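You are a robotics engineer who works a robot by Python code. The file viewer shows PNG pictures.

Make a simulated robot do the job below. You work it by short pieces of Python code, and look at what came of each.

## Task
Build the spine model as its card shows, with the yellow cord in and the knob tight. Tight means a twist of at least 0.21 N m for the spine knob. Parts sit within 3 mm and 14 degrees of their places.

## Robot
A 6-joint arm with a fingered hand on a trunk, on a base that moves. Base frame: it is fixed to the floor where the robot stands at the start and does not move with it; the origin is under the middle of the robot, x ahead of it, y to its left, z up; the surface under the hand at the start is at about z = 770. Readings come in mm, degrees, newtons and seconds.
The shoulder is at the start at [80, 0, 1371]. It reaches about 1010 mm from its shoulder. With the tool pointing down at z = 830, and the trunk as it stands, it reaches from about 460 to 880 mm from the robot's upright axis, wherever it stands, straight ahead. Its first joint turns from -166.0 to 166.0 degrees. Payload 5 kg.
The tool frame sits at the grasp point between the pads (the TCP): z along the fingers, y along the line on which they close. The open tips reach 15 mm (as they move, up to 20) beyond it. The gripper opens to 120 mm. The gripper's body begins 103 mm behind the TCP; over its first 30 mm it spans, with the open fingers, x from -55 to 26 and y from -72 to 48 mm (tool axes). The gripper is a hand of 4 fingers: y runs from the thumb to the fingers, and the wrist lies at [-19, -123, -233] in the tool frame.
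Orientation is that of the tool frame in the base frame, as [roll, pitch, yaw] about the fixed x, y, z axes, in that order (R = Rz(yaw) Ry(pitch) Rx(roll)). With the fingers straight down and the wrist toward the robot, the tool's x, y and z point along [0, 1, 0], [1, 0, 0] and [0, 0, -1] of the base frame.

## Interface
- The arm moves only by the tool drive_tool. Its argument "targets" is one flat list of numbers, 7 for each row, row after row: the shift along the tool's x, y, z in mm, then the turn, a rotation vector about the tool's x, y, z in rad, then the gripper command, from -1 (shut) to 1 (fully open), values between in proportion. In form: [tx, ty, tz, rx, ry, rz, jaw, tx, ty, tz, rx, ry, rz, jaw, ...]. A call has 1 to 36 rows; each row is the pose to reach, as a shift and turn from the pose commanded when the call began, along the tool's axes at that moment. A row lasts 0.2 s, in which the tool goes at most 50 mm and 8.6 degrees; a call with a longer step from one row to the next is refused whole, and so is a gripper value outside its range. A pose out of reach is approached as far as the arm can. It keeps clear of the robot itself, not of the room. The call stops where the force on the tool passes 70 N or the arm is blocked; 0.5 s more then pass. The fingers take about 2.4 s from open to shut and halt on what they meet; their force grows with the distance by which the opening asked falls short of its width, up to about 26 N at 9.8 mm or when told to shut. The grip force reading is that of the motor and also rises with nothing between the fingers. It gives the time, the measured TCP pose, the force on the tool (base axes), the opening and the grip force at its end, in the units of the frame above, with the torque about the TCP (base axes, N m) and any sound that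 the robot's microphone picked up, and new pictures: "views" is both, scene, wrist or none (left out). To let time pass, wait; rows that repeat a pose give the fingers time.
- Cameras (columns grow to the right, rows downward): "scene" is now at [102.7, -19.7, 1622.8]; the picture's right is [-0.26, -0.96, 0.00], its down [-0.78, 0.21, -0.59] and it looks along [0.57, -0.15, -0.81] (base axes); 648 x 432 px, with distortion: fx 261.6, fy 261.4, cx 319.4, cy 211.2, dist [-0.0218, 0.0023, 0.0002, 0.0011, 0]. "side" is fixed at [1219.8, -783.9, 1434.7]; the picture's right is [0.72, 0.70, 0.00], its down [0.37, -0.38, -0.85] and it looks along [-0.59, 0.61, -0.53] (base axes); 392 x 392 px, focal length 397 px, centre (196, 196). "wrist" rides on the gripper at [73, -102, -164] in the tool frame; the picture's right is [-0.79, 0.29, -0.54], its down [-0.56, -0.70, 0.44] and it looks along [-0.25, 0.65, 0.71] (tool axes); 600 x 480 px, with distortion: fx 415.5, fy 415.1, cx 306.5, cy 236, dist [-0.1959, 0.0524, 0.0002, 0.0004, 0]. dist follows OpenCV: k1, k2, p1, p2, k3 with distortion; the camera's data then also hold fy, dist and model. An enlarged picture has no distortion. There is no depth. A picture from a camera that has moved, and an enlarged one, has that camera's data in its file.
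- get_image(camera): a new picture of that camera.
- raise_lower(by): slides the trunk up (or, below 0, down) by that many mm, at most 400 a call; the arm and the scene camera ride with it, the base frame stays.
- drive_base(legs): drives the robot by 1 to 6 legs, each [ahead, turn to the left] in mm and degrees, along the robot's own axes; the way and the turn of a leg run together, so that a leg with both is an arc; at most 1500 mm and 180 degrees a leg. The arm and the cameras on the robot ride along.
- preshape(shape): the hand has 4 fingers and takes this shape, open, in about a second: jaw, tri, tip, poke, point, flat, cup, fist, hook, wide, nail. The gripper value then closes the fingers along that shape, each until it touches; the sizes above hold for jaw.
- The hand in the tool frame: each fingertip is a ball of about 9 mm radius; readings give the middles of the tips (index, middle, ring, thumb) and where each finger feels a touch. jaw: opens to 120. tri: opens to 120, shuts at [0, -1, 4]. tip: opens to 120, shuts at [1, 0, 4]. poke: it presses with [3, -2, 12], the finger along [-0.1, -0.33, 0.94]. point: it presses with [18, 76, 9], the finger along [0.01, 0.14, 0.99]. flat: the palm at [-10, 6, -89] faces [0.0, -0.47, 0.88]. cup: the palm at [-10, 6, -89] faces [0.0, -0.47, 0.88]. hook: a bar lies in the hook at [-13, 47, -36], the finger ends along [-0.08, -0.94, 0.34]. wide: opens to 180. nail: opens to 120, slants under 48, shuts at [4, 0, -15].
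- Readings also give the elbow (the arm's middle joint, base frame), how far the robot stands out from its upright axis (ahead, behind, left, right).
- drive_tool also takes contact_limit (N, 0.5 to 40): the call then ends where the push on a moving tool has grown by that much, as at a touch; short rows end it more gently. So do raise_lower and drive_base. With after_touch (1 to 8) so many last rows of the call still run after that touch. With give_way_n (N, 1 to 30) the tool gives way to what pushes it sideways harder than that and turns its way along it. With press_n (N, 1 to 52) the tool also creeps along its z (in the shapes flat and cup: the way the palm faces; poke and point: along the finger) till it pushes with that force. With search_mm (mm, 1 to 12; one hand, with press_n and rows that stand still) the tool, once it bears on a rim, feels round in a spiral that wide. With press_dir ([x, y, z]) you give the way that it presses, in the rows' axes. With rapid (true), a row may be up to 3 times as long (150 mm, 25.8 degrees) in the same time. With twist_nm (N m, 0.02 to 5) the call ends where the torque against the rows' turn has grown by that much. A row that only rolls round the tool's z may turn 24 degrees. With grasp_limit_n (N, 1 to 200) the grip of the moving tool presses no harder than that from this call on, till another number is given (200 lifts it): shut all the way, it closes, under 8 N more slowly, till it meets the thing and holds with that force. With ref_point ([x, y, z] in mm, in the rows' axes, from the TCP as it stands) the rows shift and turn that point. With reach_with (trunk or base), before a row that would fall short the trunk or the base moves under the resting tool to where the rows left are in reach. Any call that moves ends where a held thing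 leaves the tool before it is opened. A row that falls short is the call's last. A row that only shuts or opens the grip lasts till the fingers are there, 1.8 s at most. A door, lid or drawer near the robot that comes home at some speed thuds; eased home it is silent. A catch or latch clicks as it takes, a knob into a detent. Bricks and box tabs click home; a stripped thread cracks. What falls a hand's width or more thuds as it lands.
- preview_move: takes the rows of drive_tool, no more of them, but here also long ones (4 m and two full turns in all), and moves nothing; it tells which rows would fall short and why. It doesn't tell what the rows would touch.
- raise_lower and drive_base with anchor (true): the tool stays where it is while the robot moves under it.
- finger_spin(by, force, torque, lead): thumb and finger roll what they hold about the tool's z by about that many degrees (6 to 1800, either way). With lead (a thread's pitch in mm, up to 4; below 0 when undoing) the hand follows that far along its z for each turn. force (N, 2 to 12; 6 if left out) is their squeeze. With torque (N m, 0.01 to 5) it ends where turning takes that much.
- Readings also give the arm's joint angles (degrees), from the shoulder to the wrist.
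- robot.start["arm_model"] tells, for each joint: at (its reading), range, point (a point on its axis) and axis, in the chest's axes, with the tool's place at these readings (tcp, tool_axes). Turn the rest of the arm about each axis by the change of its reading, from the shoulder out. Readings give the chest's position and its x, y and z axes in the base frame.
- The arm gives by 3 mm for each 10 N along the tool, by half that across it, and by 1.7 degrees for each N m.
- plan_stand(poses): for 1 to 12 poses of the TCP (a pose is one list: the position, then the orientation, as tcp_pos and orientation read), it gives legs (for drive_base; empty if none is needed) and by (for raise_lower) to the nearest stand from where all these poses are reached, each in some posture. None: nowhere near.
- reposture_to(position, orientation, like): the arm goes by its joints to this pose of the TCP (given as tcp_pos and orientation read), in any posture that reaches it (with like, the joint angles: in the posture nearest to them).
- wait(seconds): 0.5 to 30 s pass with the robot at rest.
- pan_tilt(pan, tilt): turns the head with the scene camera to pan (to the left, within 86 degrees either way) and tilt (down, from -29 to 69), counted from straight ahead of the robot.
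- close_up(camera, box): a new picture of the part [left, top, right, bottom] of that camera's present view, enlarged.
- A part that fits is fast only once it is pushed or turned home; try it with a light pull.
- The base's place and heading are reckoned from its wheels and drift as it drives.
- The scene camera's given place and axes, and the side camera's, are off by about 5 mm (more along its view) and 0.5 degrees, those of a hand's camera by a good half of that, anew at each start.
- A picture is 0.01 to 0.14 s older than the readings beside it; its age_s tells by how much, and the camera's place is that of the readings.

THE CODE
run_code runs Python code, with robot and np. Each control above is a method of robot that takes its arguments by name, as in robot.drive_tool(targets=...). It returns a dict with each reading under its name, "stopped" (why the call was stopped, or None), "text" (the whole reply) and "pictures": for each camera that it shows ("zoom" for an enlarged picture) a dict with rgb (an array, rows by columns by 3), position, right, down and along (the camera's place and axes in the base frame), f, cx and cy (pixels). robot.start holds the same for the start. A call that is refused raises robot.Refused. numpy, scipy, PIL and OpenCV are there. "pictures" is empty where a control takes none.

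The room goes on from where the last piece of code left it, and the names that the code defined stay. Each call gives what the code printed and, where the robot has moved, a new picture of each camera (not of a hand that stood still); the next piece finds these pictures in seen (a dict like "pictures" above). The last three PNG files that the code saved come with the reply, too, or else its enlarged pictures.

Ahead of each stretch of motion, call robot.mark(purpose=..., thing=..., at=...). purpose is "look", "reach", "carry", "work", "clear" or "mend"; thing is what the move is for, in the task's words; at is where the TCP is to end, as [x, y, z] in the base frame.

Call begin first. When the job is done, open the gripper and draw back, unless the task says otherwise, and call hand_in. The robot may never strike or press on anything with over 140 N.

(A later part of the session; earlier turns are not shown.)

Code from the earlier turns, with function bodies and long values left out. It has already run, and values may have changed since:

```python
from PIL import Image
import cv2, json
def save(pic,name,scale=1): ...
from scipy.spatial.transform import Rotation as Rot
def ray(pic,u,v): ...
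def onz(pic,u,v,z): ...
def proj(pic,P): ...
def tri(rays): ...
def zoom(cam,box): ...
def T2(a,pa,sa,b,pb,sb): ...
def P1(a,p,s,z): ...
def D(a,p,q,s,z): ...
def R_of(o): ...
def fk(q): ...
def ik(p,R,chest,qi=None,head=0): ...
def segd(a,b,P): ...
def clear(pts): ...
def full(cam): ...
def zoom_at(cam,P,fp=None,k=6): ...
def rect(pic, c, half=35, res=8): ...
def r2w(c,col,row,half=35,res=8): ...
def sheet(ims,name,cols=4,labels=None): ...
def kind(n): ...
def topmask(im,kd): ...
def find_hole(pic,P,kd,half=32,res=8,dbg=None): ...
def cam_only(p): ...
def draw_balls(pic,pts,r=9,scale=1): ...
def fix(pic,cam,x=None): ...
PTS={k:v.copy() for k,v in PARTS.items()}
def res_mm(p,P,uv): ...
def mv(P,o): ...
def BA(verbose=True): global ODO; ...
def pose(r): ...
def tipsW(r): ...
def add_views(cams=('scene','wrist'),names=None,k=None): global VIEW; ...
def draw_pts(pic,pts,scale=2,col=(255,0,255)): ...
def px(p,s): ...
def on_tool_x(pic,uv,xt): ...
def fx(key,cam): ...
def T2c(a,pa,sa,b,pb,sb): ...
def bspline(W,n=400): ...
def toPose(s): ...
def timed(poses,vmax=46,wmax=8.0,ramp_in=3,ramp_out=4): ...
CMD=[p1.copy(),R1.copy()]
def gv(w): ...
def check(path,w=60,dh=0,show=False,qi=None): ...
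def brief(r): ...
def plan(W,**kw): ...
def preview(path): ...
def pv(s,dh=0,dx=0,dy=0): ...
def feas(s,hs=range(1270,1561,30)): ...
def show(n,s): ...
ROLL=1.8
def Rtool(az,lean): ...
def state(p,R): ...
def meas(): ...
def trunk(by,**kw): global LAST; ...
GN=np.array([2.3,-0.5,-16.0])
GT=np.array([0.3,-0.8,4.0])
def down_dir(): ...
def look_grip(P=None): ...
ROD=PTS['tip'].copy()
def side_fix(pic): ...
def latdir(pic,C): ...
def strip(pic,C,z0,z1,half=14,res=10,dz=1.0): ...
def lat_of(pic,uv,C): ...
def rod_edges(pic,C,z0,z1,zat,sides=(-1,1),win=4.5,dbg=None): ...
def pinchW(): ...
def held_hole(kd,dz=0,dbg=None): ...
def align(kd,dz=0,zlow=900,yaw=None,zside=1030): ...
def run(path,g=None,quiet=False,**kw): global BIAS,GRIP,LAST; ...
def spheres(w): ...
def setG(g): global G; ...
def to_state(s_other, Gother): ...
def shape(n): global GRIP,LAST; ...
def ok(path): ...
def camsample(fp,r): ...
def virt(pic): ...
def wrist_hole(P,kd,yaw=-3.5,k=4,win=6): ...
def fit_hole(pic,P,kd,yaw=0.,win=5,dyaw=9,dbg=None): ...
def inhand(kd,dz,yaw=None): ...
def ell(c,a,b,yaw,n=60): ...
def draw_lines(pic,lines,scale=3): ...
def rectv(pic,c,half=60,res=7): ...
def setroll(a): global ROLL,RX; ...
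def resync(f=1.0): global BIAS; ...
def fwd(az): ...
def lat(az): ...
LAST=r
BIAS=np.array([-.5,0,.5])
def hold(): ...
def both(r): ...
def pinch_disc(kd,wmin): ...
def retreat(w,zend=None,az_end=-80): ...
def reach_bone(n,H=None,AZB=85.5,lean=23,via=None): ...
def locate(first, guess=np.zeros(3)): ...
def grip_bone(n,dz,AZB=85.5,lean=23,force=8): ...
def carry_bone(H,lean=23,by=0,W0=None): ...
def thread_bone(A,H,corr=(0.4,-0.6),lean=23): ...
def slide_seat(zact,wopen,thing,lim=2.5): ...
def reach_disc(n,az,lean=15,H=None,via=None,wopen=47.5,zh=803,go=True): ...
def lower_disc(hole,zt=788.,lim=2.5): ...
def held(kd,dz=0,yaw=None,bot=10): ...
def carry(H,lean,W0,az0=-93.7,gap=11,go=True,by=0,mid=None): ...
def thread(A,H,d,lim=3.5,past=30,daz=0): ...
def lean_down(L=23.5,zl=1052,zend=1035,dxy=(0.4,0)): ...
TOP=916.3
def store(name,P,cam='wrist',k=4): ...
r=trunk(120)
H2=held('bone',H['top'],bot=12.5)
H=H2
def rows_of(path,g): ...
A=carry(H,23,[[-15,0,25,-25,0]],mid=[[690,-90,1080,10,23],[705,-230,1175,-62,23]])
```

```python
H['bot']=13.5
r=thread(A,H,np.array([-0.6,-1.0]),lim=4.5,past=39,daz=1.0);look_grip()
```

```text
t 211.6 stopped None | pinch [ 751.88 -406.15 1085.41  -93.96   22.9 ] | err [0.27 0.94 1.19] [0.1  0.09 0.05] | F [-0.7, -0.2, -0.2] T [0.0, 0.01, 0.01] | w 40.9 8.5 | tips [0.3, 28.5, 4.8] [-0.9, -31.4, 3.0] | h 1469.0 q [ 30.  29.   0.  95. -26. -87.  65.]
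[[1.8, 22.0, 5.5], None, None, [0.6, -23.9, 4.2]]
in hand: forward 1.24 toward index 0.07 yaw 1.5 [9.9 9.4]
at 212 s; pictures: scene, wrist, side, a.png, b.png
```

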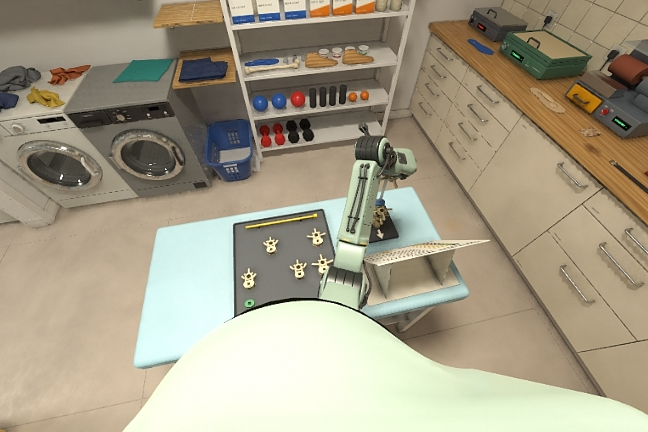

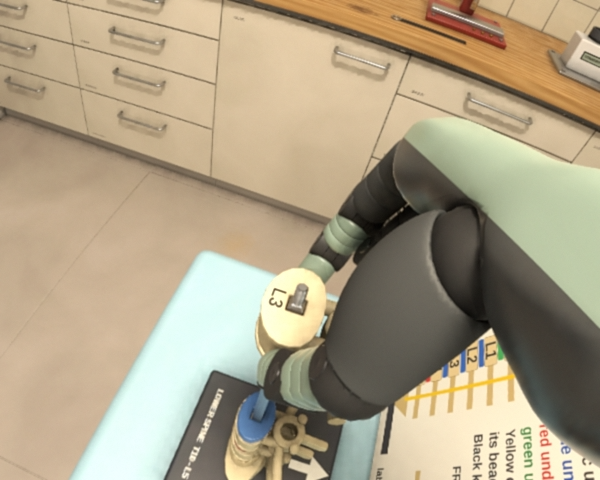

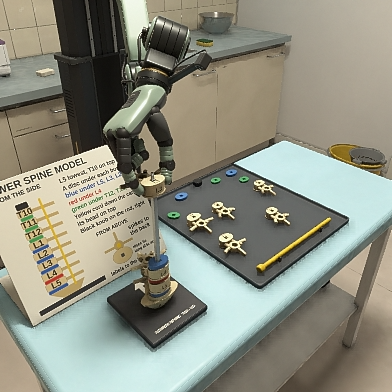

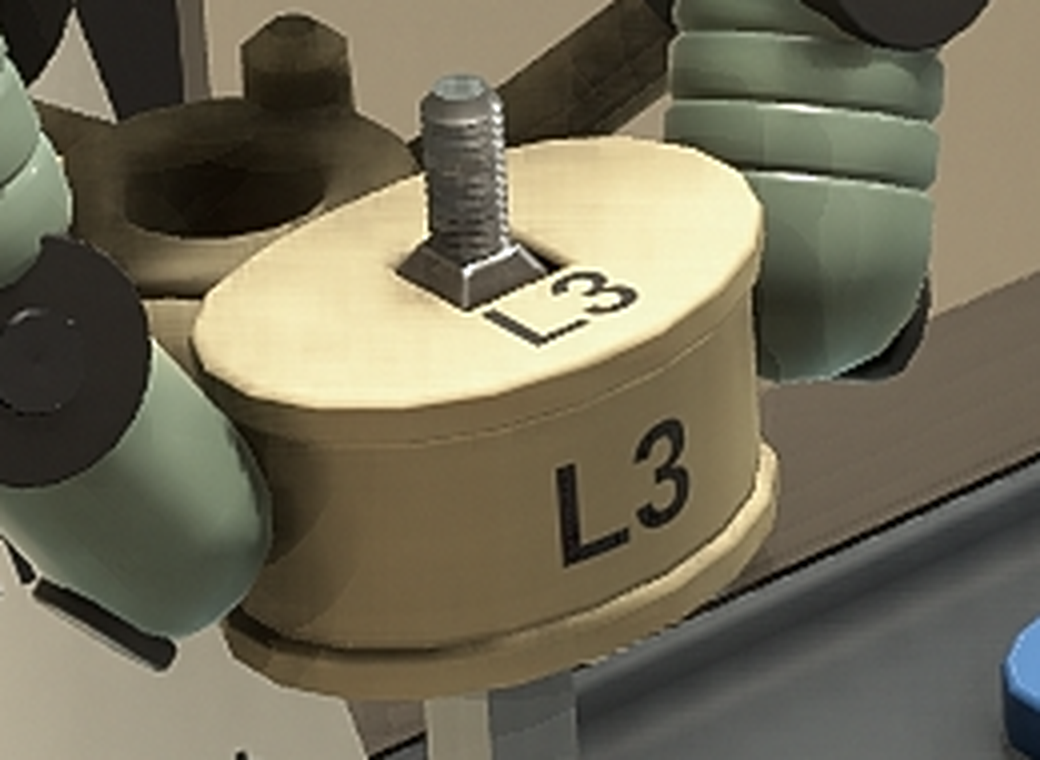

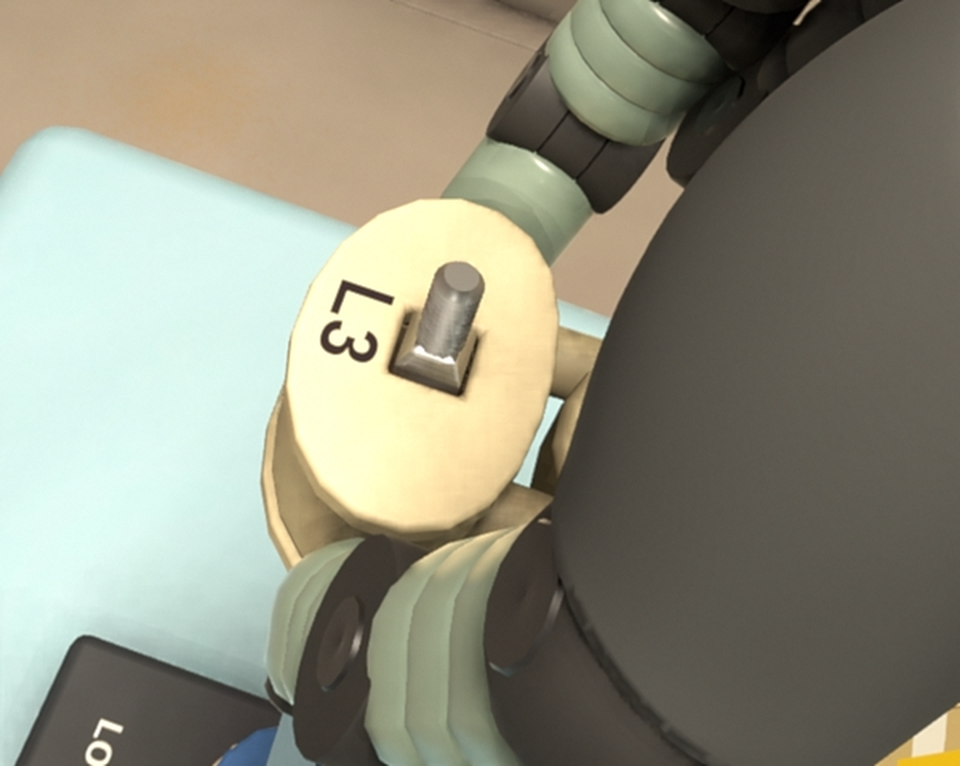

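```python
slide_seat(TOP+13.5,58,'bone L3')
```

```text
t 213.9 stopped None | pinch [ 750.98 -405.66  940.51  -93.94   22.9 ] | err [-0.63  1.44  2.73] [-0.08  0.11  0.07] | F [0.0, -1.2, 0.2] T [-0.01, 0.0, -0.02] | w 41.2 7.7 | tips [0.3, 28.5, 4.8] [-0.9, -31.4, 3.0] | h 1469.0 q [ 30.  23.   0.  80. -28. -68.  74.]
t 215.5 stopped stopped in row 6: the force on the tool changed by as much as was asked; the commanded pose now lies on the row's line, as far along as the tool got | pinch [ 751.98 -406.75  930.71  -93.96   22.9 ] | err [0.37 0.34 2.04] [0.1  0.09 0.05] | F [-1.4, 0.5, -1.0] T [-0.01, 0.01, 0.0] | w 40.6 8.2 | tips [0.3, 28.5, 4.8] [-0.9, -30.6, 3.5] | h 1469.0 q [ 30.  23.   0.  78. -28. -66.  75.]
seated at 930.7117548756455 expected 929.8
t 217.0 stopped None | pinch [ 752.28 -406.76  930.81  -93.94   22.9 ] | err [0.67 0.34 2.14] [-0.08  0.11  0.07] | F [-0.6, -1.0, -0.4] T [-0.04, 0.02, 0.02] | w 59.0 0.0 | tips [1.1, 37.3, 5.2] [-0.1, -40.0, 3.2] | h 1469.0 q [ 30.  23.   0.  78. -28. -66.  75.]
at 217 s; pictures: scene, wrist, side, a.png
```

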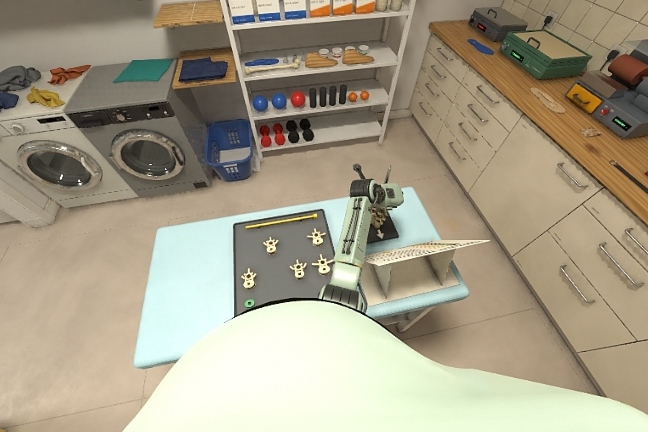

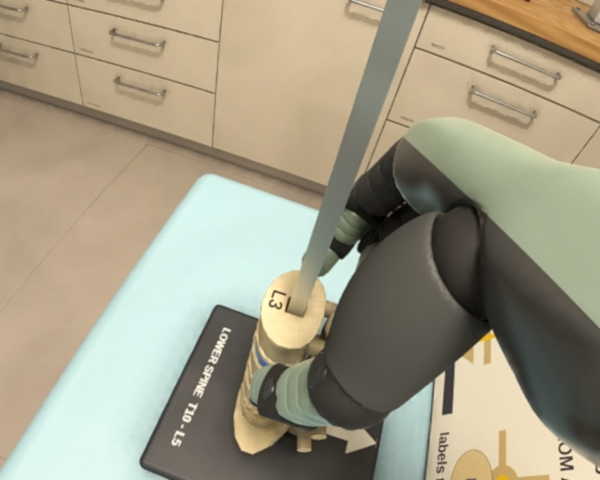

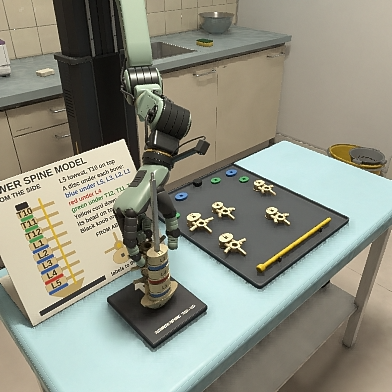

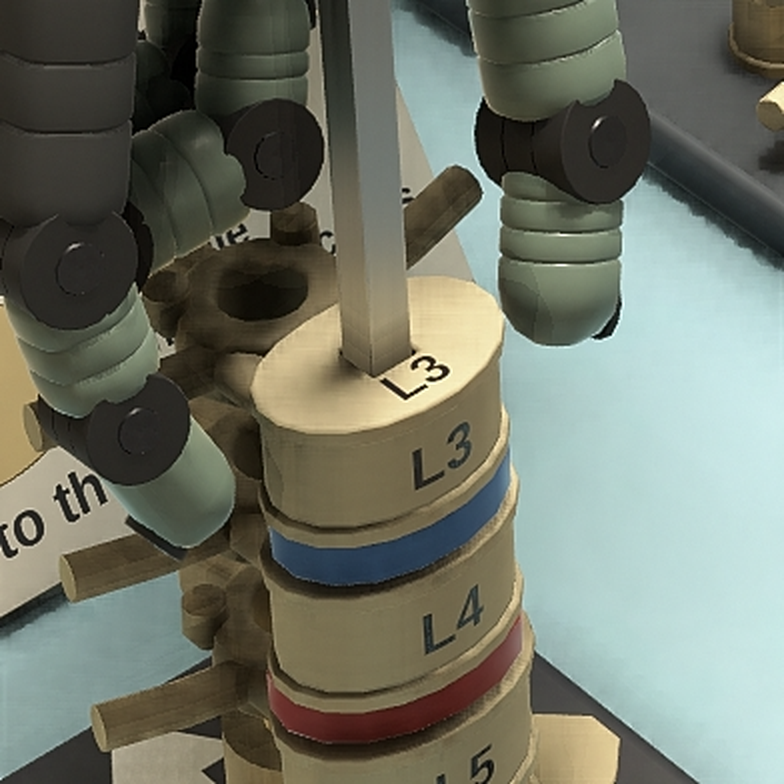

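```python
TOP=941.2
z=side_fix(zoom_at('side',PTS['b4']+[10,-15,0],k=6))
def foot(im,c,P,az,w,half,res,lean=15):
    im=im.copy();n=im.shape[0];f,l=fwd(az),lat(az)
    def px(q): return (int((n-1)/2-(q[1]-c[1])*res),int((n-1)/2-(q[0]-c[0])*res))
    h=w/2
    for a,b in ((h,h+39),(-h,-h-42)):
        pts=[P[:2]+a*l+9*f,P[:2]+b*l+9*f,P[:2]+b*l-12*f,P[:2]+a*l-10*f];cv2.polylines(im,[np.int32([px(q) for q in pts])],True,(255,0,255),1)
    pts=[P[:2]-5*l-20*f,P[:2]+50*l-20*f,P[:2]+45*l-51*f,P[:2]-10*l-51*f];cv2.polylines(im,[np.int32([px(q) for q in pts])],True,(255,255,0),1)
    return im
c=np.r_[PTS['b4'][:2],785.]
Image.fromarray(foot(rectv(z,c,half=80,res=6),c,PTS['b4'],-47,42,80,6)).save('a.png');save(z,'b.png',2)
z=side_fix(zoom_at('side',PTS['b2']+[10,-15,0],k=6));c=np.r_[PTS['b2'][:2],788.]
Image.fromarray(foot(rectv(z,c,half=80,res=6),c,PTS['b2'],-115,46,80,6)).save('c.png')
```

```text
at 217 s; pictures: a.png, b.png, c.png
```

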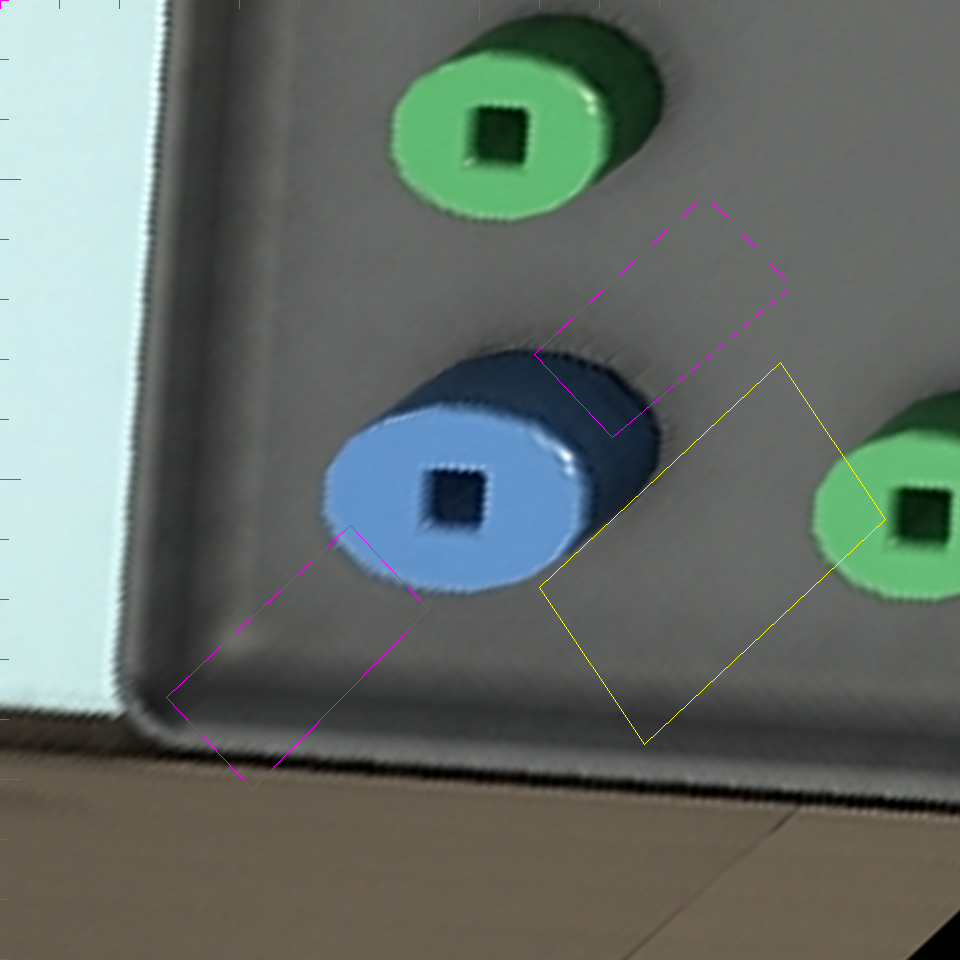

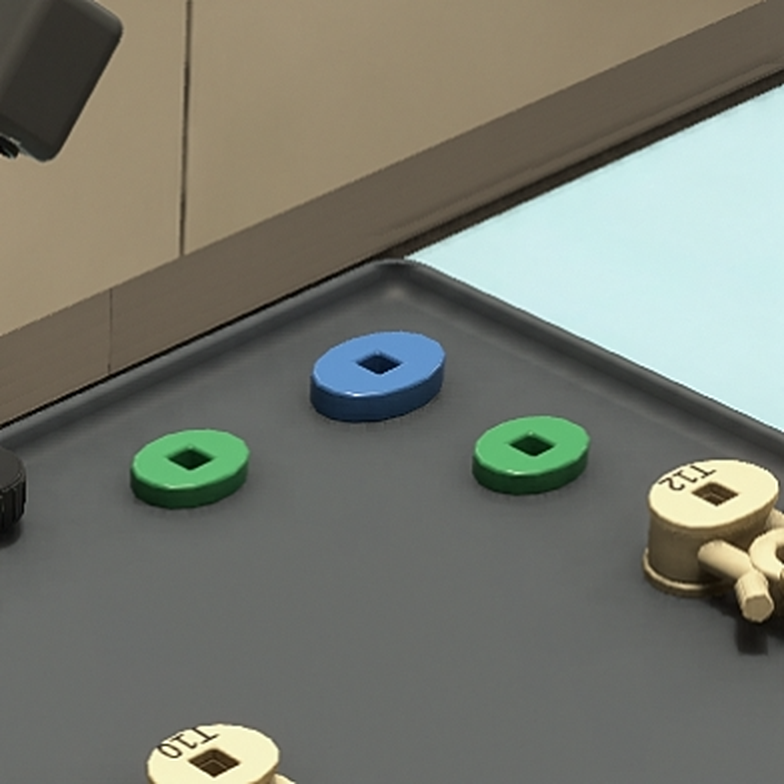

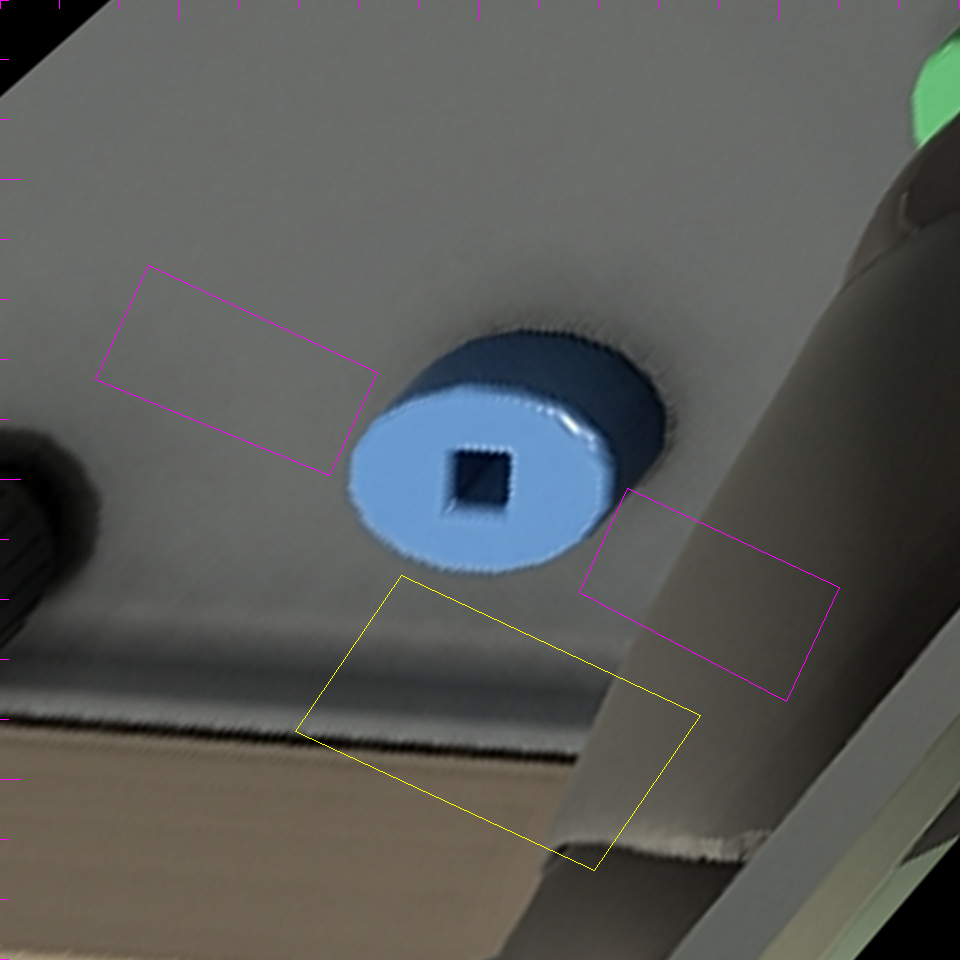

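```python
retreat(60,az_end=-80)
shape('nail');brief(LAST)
o,dz=reach_disc('b4',-57,wopen=46)
sh=locate('b4',np.array([0,0,-dz]));look_grip()
```

```text
rows 8 ikerr 0.0 j4min 80 j6min -79 armaxis-card 118 hand-card 116 hand-rod 12 lowest 927
t 219.0 stopped None | pinch [ 682.73 -265.15  964.93  -79.93   20.2 ] | err [-2.28 -0.15  1.25] [-0.06 -0.21  0.07] | F [0.0, 0.5, 0.0] T [0.0, -0.01, -0.01] | w 59.1 0.1 | tips [1.1, 37.3, 5.2] [-0.1, -40.0, 3.2] | h 1469.5 q [ 22.   6.   0. 109. -23. -78.  62.]
t 219.9 stopped None | pinch [ 678.02 -265.7   984.19  -80.     20.2 ] | err [-0.73 -0.32 -0.54] [ 0.07 -0.07 -0.04] | F [0.4, 0.9, 0.5] T [0.01, 0.02, -0.01] | w 111.8 0.1 | tips [0.3, 66.0, 4.1] [0.4, -68.1, 2.7] | h 1469.5 q [ 22.   6.   0. 109. -23. -78.  62.]
rows 16 ikerr 0.0 j4min 100 j6min -95 armaxis-card 177 hand-card 96 hand-rod 92 lowest 791
t 224.3 stopped None | pinch [485.07 161.41 803.33 -57.    14.9 ] | err [2.61 1.34 0.33] [-0.05  0.08 -0.  ] | F [0.1, -0.3, -0.1] T [0.04, 0.01, -0.03] | w 45.1 0.0 | tips [2.6, 32.6, -14.9] [1.9, -33.3, -15.6] | h 1469.6 q [-54. -13.   0. 100. -41. -90. 118.]
hole [478.29 158.75 787.76] -3.9 [11.3 10.3] dz 0.2618406202153096
shift [-3.2  -2.38 -1.3 ] {'b4': np.float64(0.2), 'T11': np.float64(0.5), 'T12': np.float64(0.8), 'g3': np.float64(0.6)}
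at 224 s; pictures: scene, wrist, side, c.png, a.png, b.png
```

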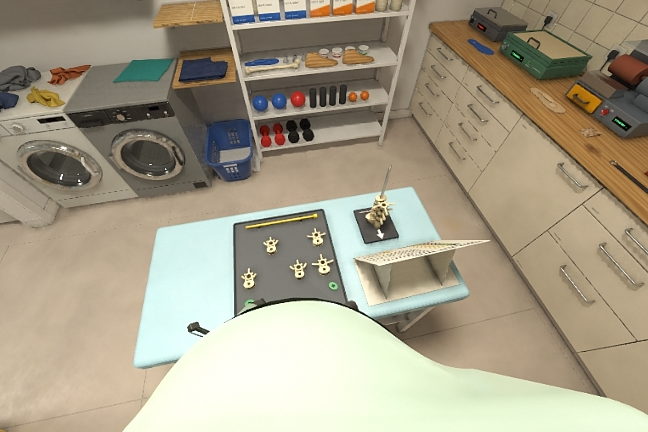

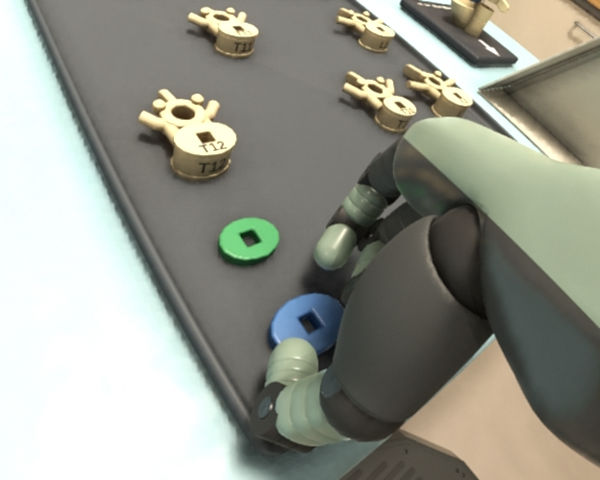

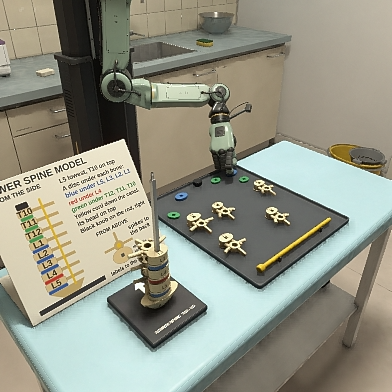

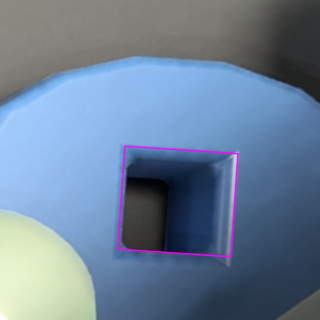

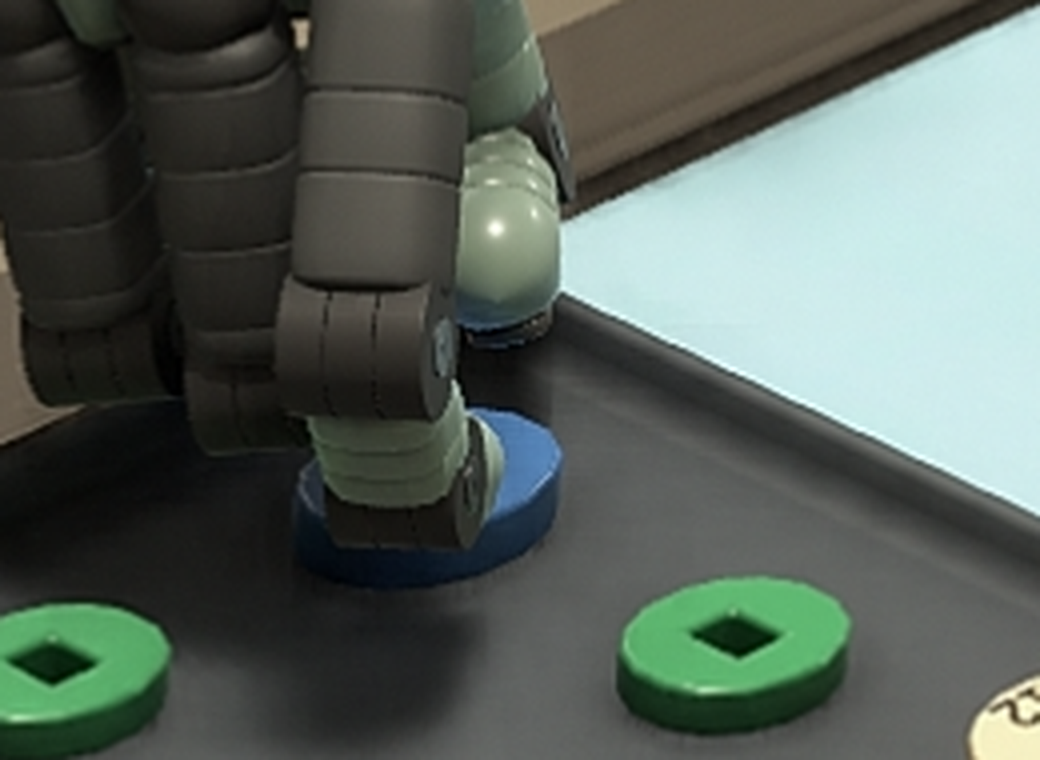

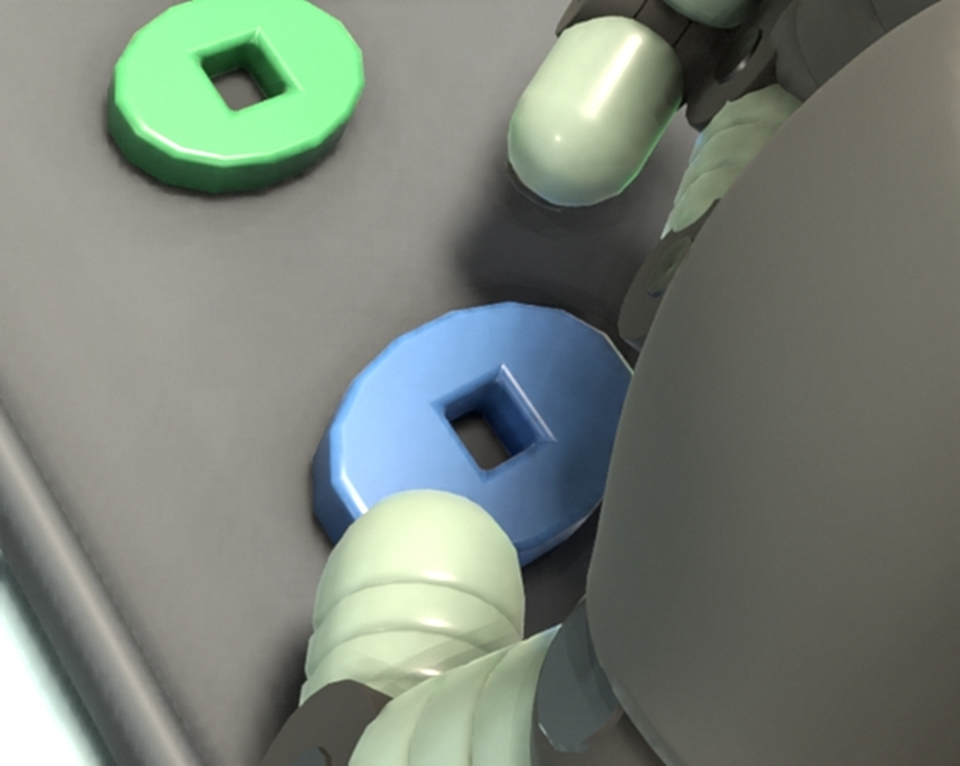

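```python
def lower_disc(hole,zt=788.,lim=2.5,fw=1.4,kb=0.3):
    s=state(*CMD);az,lean=s[3:5];xy=hole[:2]-fw*fwd(az)+kb*BIAS[:2]
    r=run([toPose(np.r_[0.4*s[:2]+0.6*xy,s[2]-1,az,lean])]+[toPose(np.r_[xy,z,az,lean]) for z in [s[2]-3]+list(np.arange(s[2]-6,zt-4.1,-2.))],contact_limit=lim)
    print('touch',r.get('touch'));return r
r=lower_disc(np.array([478.2,158.5]),zt=787)
o=inhand('blue',0,yaw=-3.5);look_grip()
```

```text
t 226.4 stopped stopped in row 8: the force on the tool changed by as much as was asked; the commanded pose now lies on the row's line, as far along as the tool got | pinch [480.08 158.65 790.93 -56.95  15.  ] | err [2.55 0.72 0.2 ] [0.16 0.11 0.05] | F [1.2, -1.4, 0.4] T [0.01, 0.05, -0.02] | w 45.1 0.0 | tips [2.6, 32.6, -14.9] [1.9, -33.3, -15.6] | h 1469.5 q [-55. -14.   0.  98. -41. -88. 120.]
touch [None, None, None, [-3.4, -57.9, -13.3]]
in hand: forward 1.48 toward index -2.8 yaw -36.8 [10.9  9.5]
at 226 s; pictures: scene, wrist, side, a.png, b.png
```

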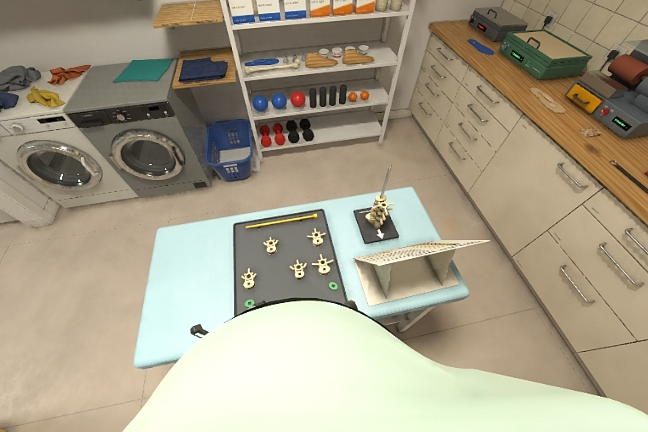

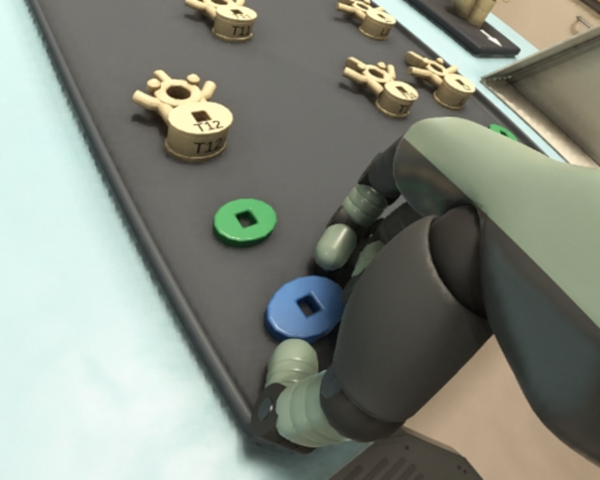

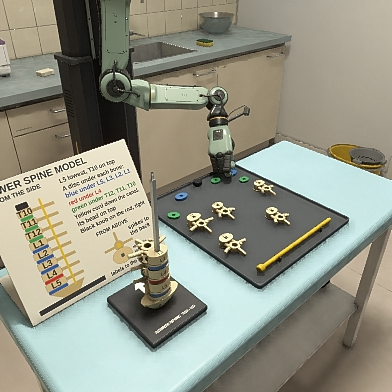

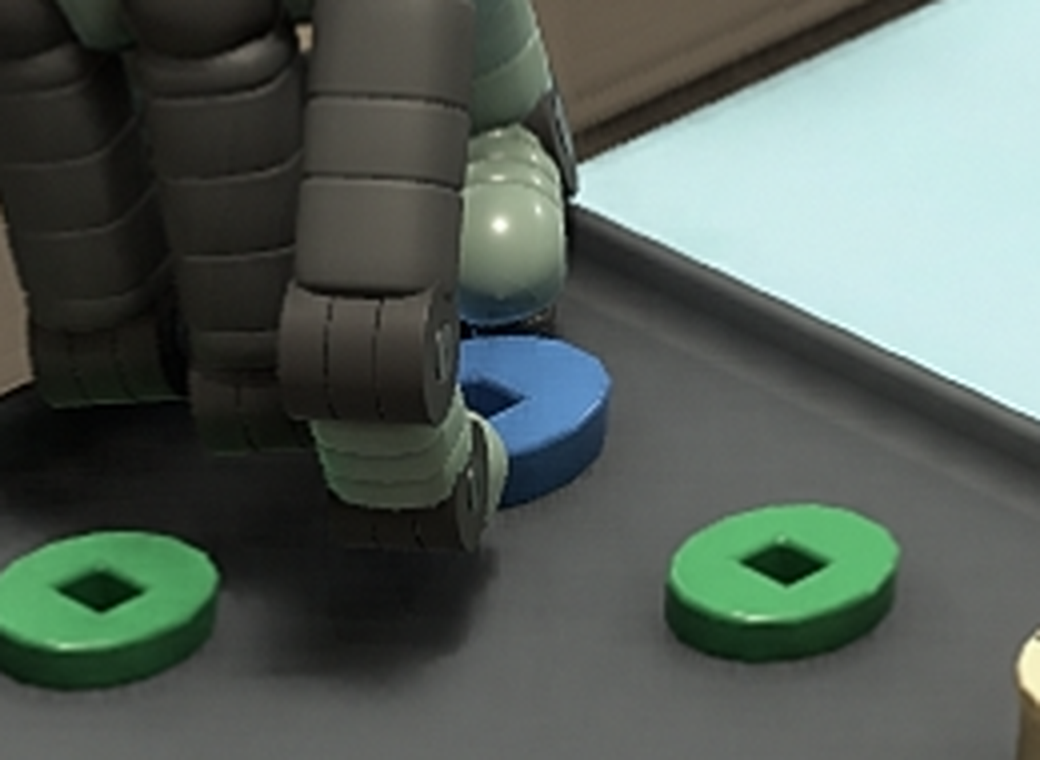

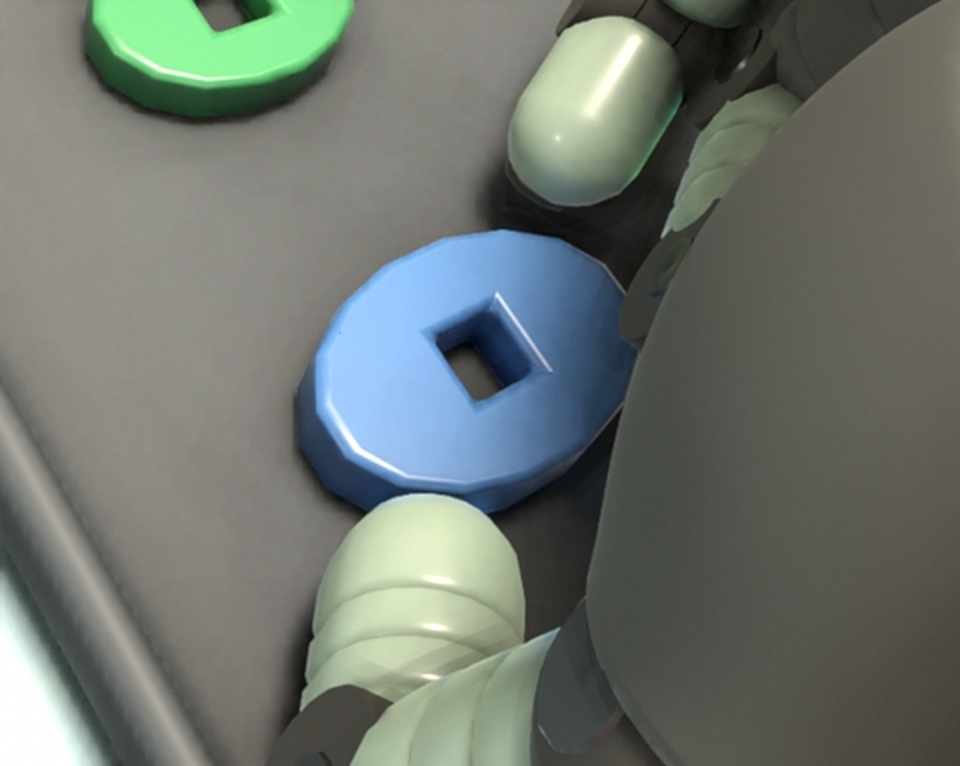

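```python
s=state(*CMD);xy=s[:2]+1.0*lat(s[3])+0.4*fwd(s[3])
r=run([toPose(np.r_[xy,s[2]-d,s[3:5]]) for d in (0,0.3,0.8,1.6,2.6,3.8,5,6.2)],gv(41.5),contact_limit=2.8);print(r.get('touch'))
o=inhand('blue',0,yaw=-3.5);look_grip()
```

```text
t 228.2 stopped stopped in row 6: the force on the tool changed by as much as was asked; the commanded pose now lies on the row's line, as far along as the tool got | pinch [482.23 157.32 790.14 -57.    14.9 ] | err [3.77 0.04 0.2 ] [0.27 0.29 0.  ] | F [0.9, -0.7, 1.9] T [0.08, 0.09, -0.03] | w 41.8 0.1 | tips [3.3, 29.9, -14.7] [3.1, -31.0, -15.7] | h 1469.5 q [-54. -14.   0.  98. -41. -88. 120.]
[None, None, None, [-6.2, -58.7, -14.1]]
in hand: forward 0.69 toward index -3.99 yaw -37.9 [10.9 10.1]
at 228 s; pictures: scene, wrist, side, a.png, b.png
```

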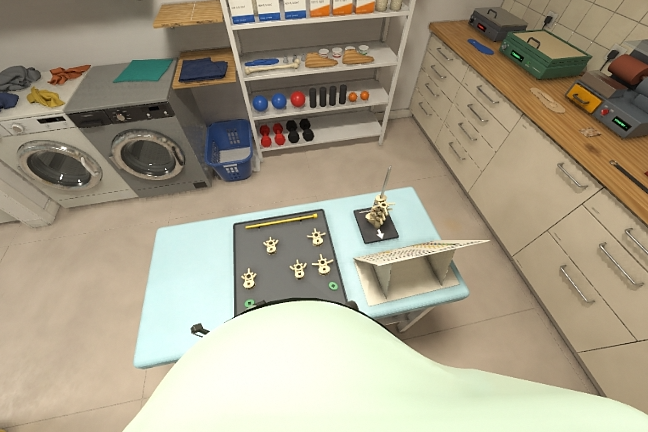

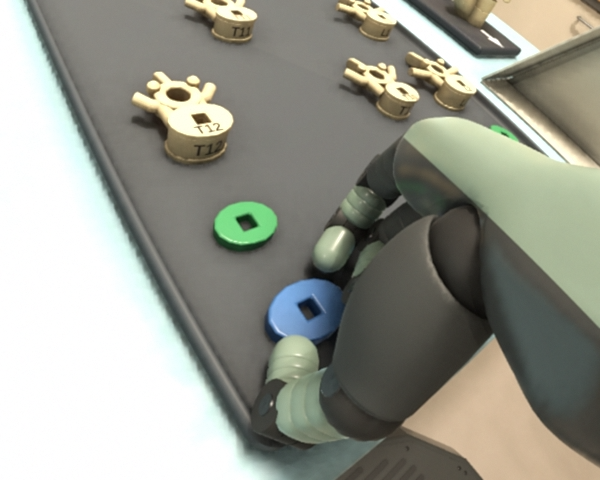

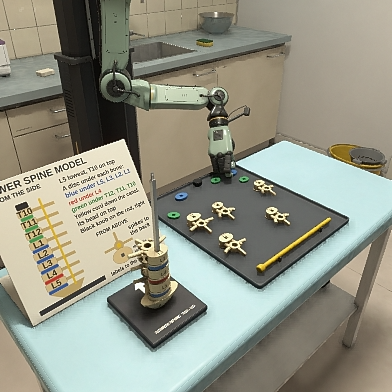

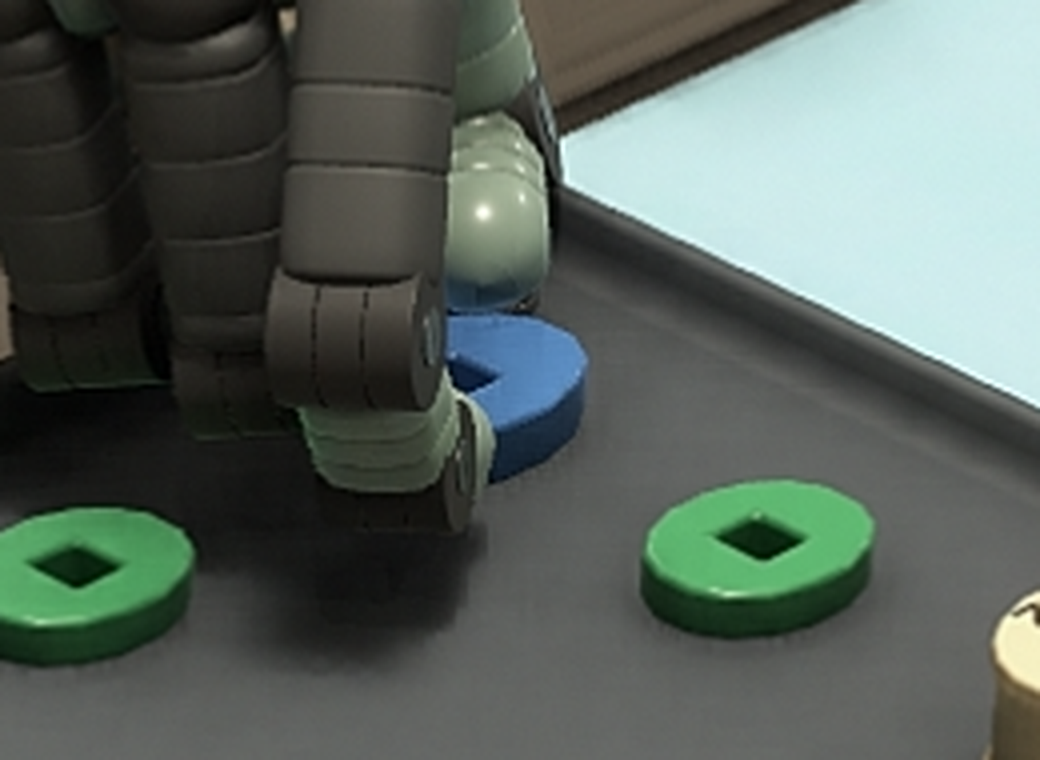

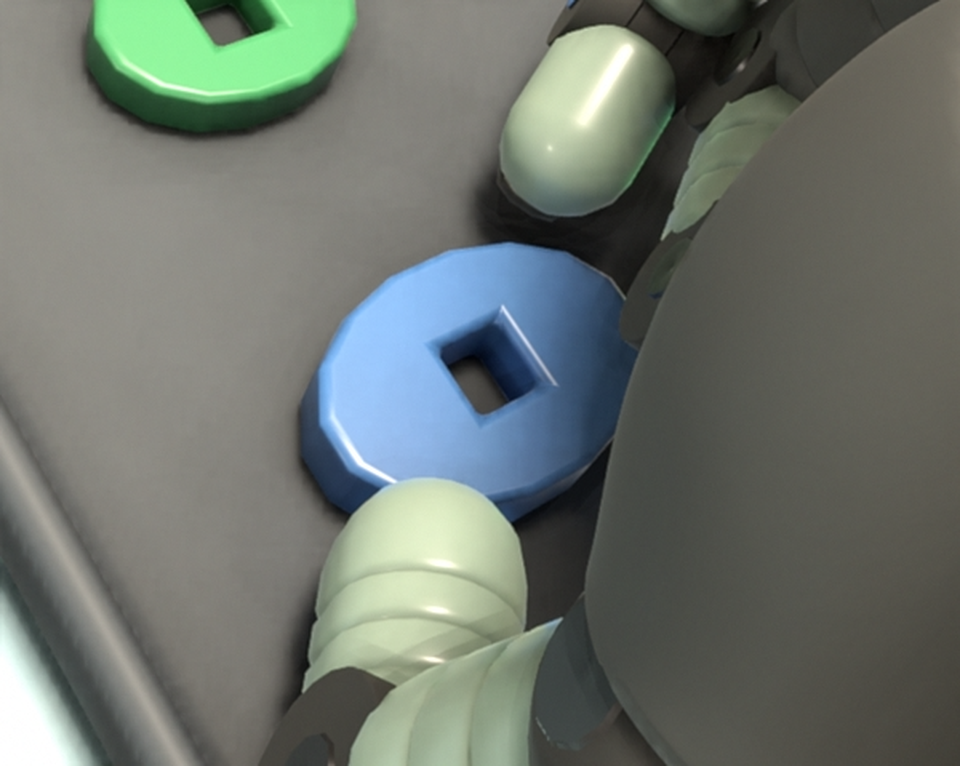

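```python
p,R=CMD[0].copy(),CMD[1].copy();c=np.array([-6.2,-58.7,-14.1]);C=p+R@c
path=[]
for a in (0.7,1.4,2.0):
    R2=R@Rot.from_euler('x',a,degrees=True).as_matrix();path.append((C-R2@c,R2))
print('index tip dz',(path[-1][0]+path[-1][1]@[3.3,29.9,-14.7]-(p+R@[3.3,29.9,-14.7])))
assert (path[-1][0]+path[-1][1]@[3.3,29.9,-14.7]-(p+R@[3.3,29.9,-14.7]))[2]<-2
r=run(path,contact_limit=3,quiet=True)
ang=np.degrees(Rot.from_matrix(R.T@CMD[1]).as_rotvec()[0]);setroll(1.8-ang);print('roll',ROLL);brief(r);print(r.get('touch'))
robot.mark(purpose='carry',thing='blue disc',at=[float(ROD[0]),float(ROD[1]),float(TOP-5)])
good=pinch_disc('blue',27);print(good)
o=inhand('blue',0,yaw=-3.5);look_grip();Image.fromarray(o['img']).save('c.png')
```

```text
index tip dz [ 0.71  0.38 -2.99]
roll -0.2000000000000004
t 229.1 stopped None | pinch [481.84 157.63 790.66 -57.17  14.9 ] | err [2.88 0.16 2.68] [ 0.35  0.35 -0.17] | F [1.6, -0.9, 0.7] T [0.07, 0.06, -0.02] | w 42.7 0.1 | tips [3.3, 29.9, -14.7] [2.5, -31.1, -16.7] | h 1469.5 q [-53. -14.   0.  99. -39. -87. 118.]
[None, None, None, [-4.9, -57.8, -14.6]]
t 230.8 stopped None | pinch [480.8  158.4  788.56 -57.25  14.9 ] | err [1.88 0.86 0.58] [ 0.11  0.19 -0.25] | F [-0.6, -0.1, 3.3] T [0.06, 0.0, 0.05] | w 32.5 4.9 | tips [3.7, 24.9, -15.4] [3.7, -27.1, -17.6] | h 1469.6 q [-53. -14.   0.  99. -39. -87. 119.]
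[[0.6, 19.2, -11.1], None, None, [4.5, -20.0, -11.6]]
t 231.9 stopped None | pinch [483.07 157.19 810.75 -57.25  15.  ] | err [ 4.18 -0.34  2.78] [ 0.16  0.1  -0.25] | F [0.5, 0.7, -0.2] T [0.0, 0.01, 0.02] | w 31.3 3.4 | tips [2.5, 24.2, -14.9] [2.9, -26.6, -16.0] | h 1469.5 q [-53. -15.   0. 103. -39. -89. 116.]
[[-1.1, 18.3, -9.3], None, None, [4.1, -20.1, -7.0]]
True
in hand: forward 1.63 toward index -4.54 yaw 43.8 [11.8 10.8]
at 232 s; pictures: scene, wrist, side, a.png, b.png, c.png
```

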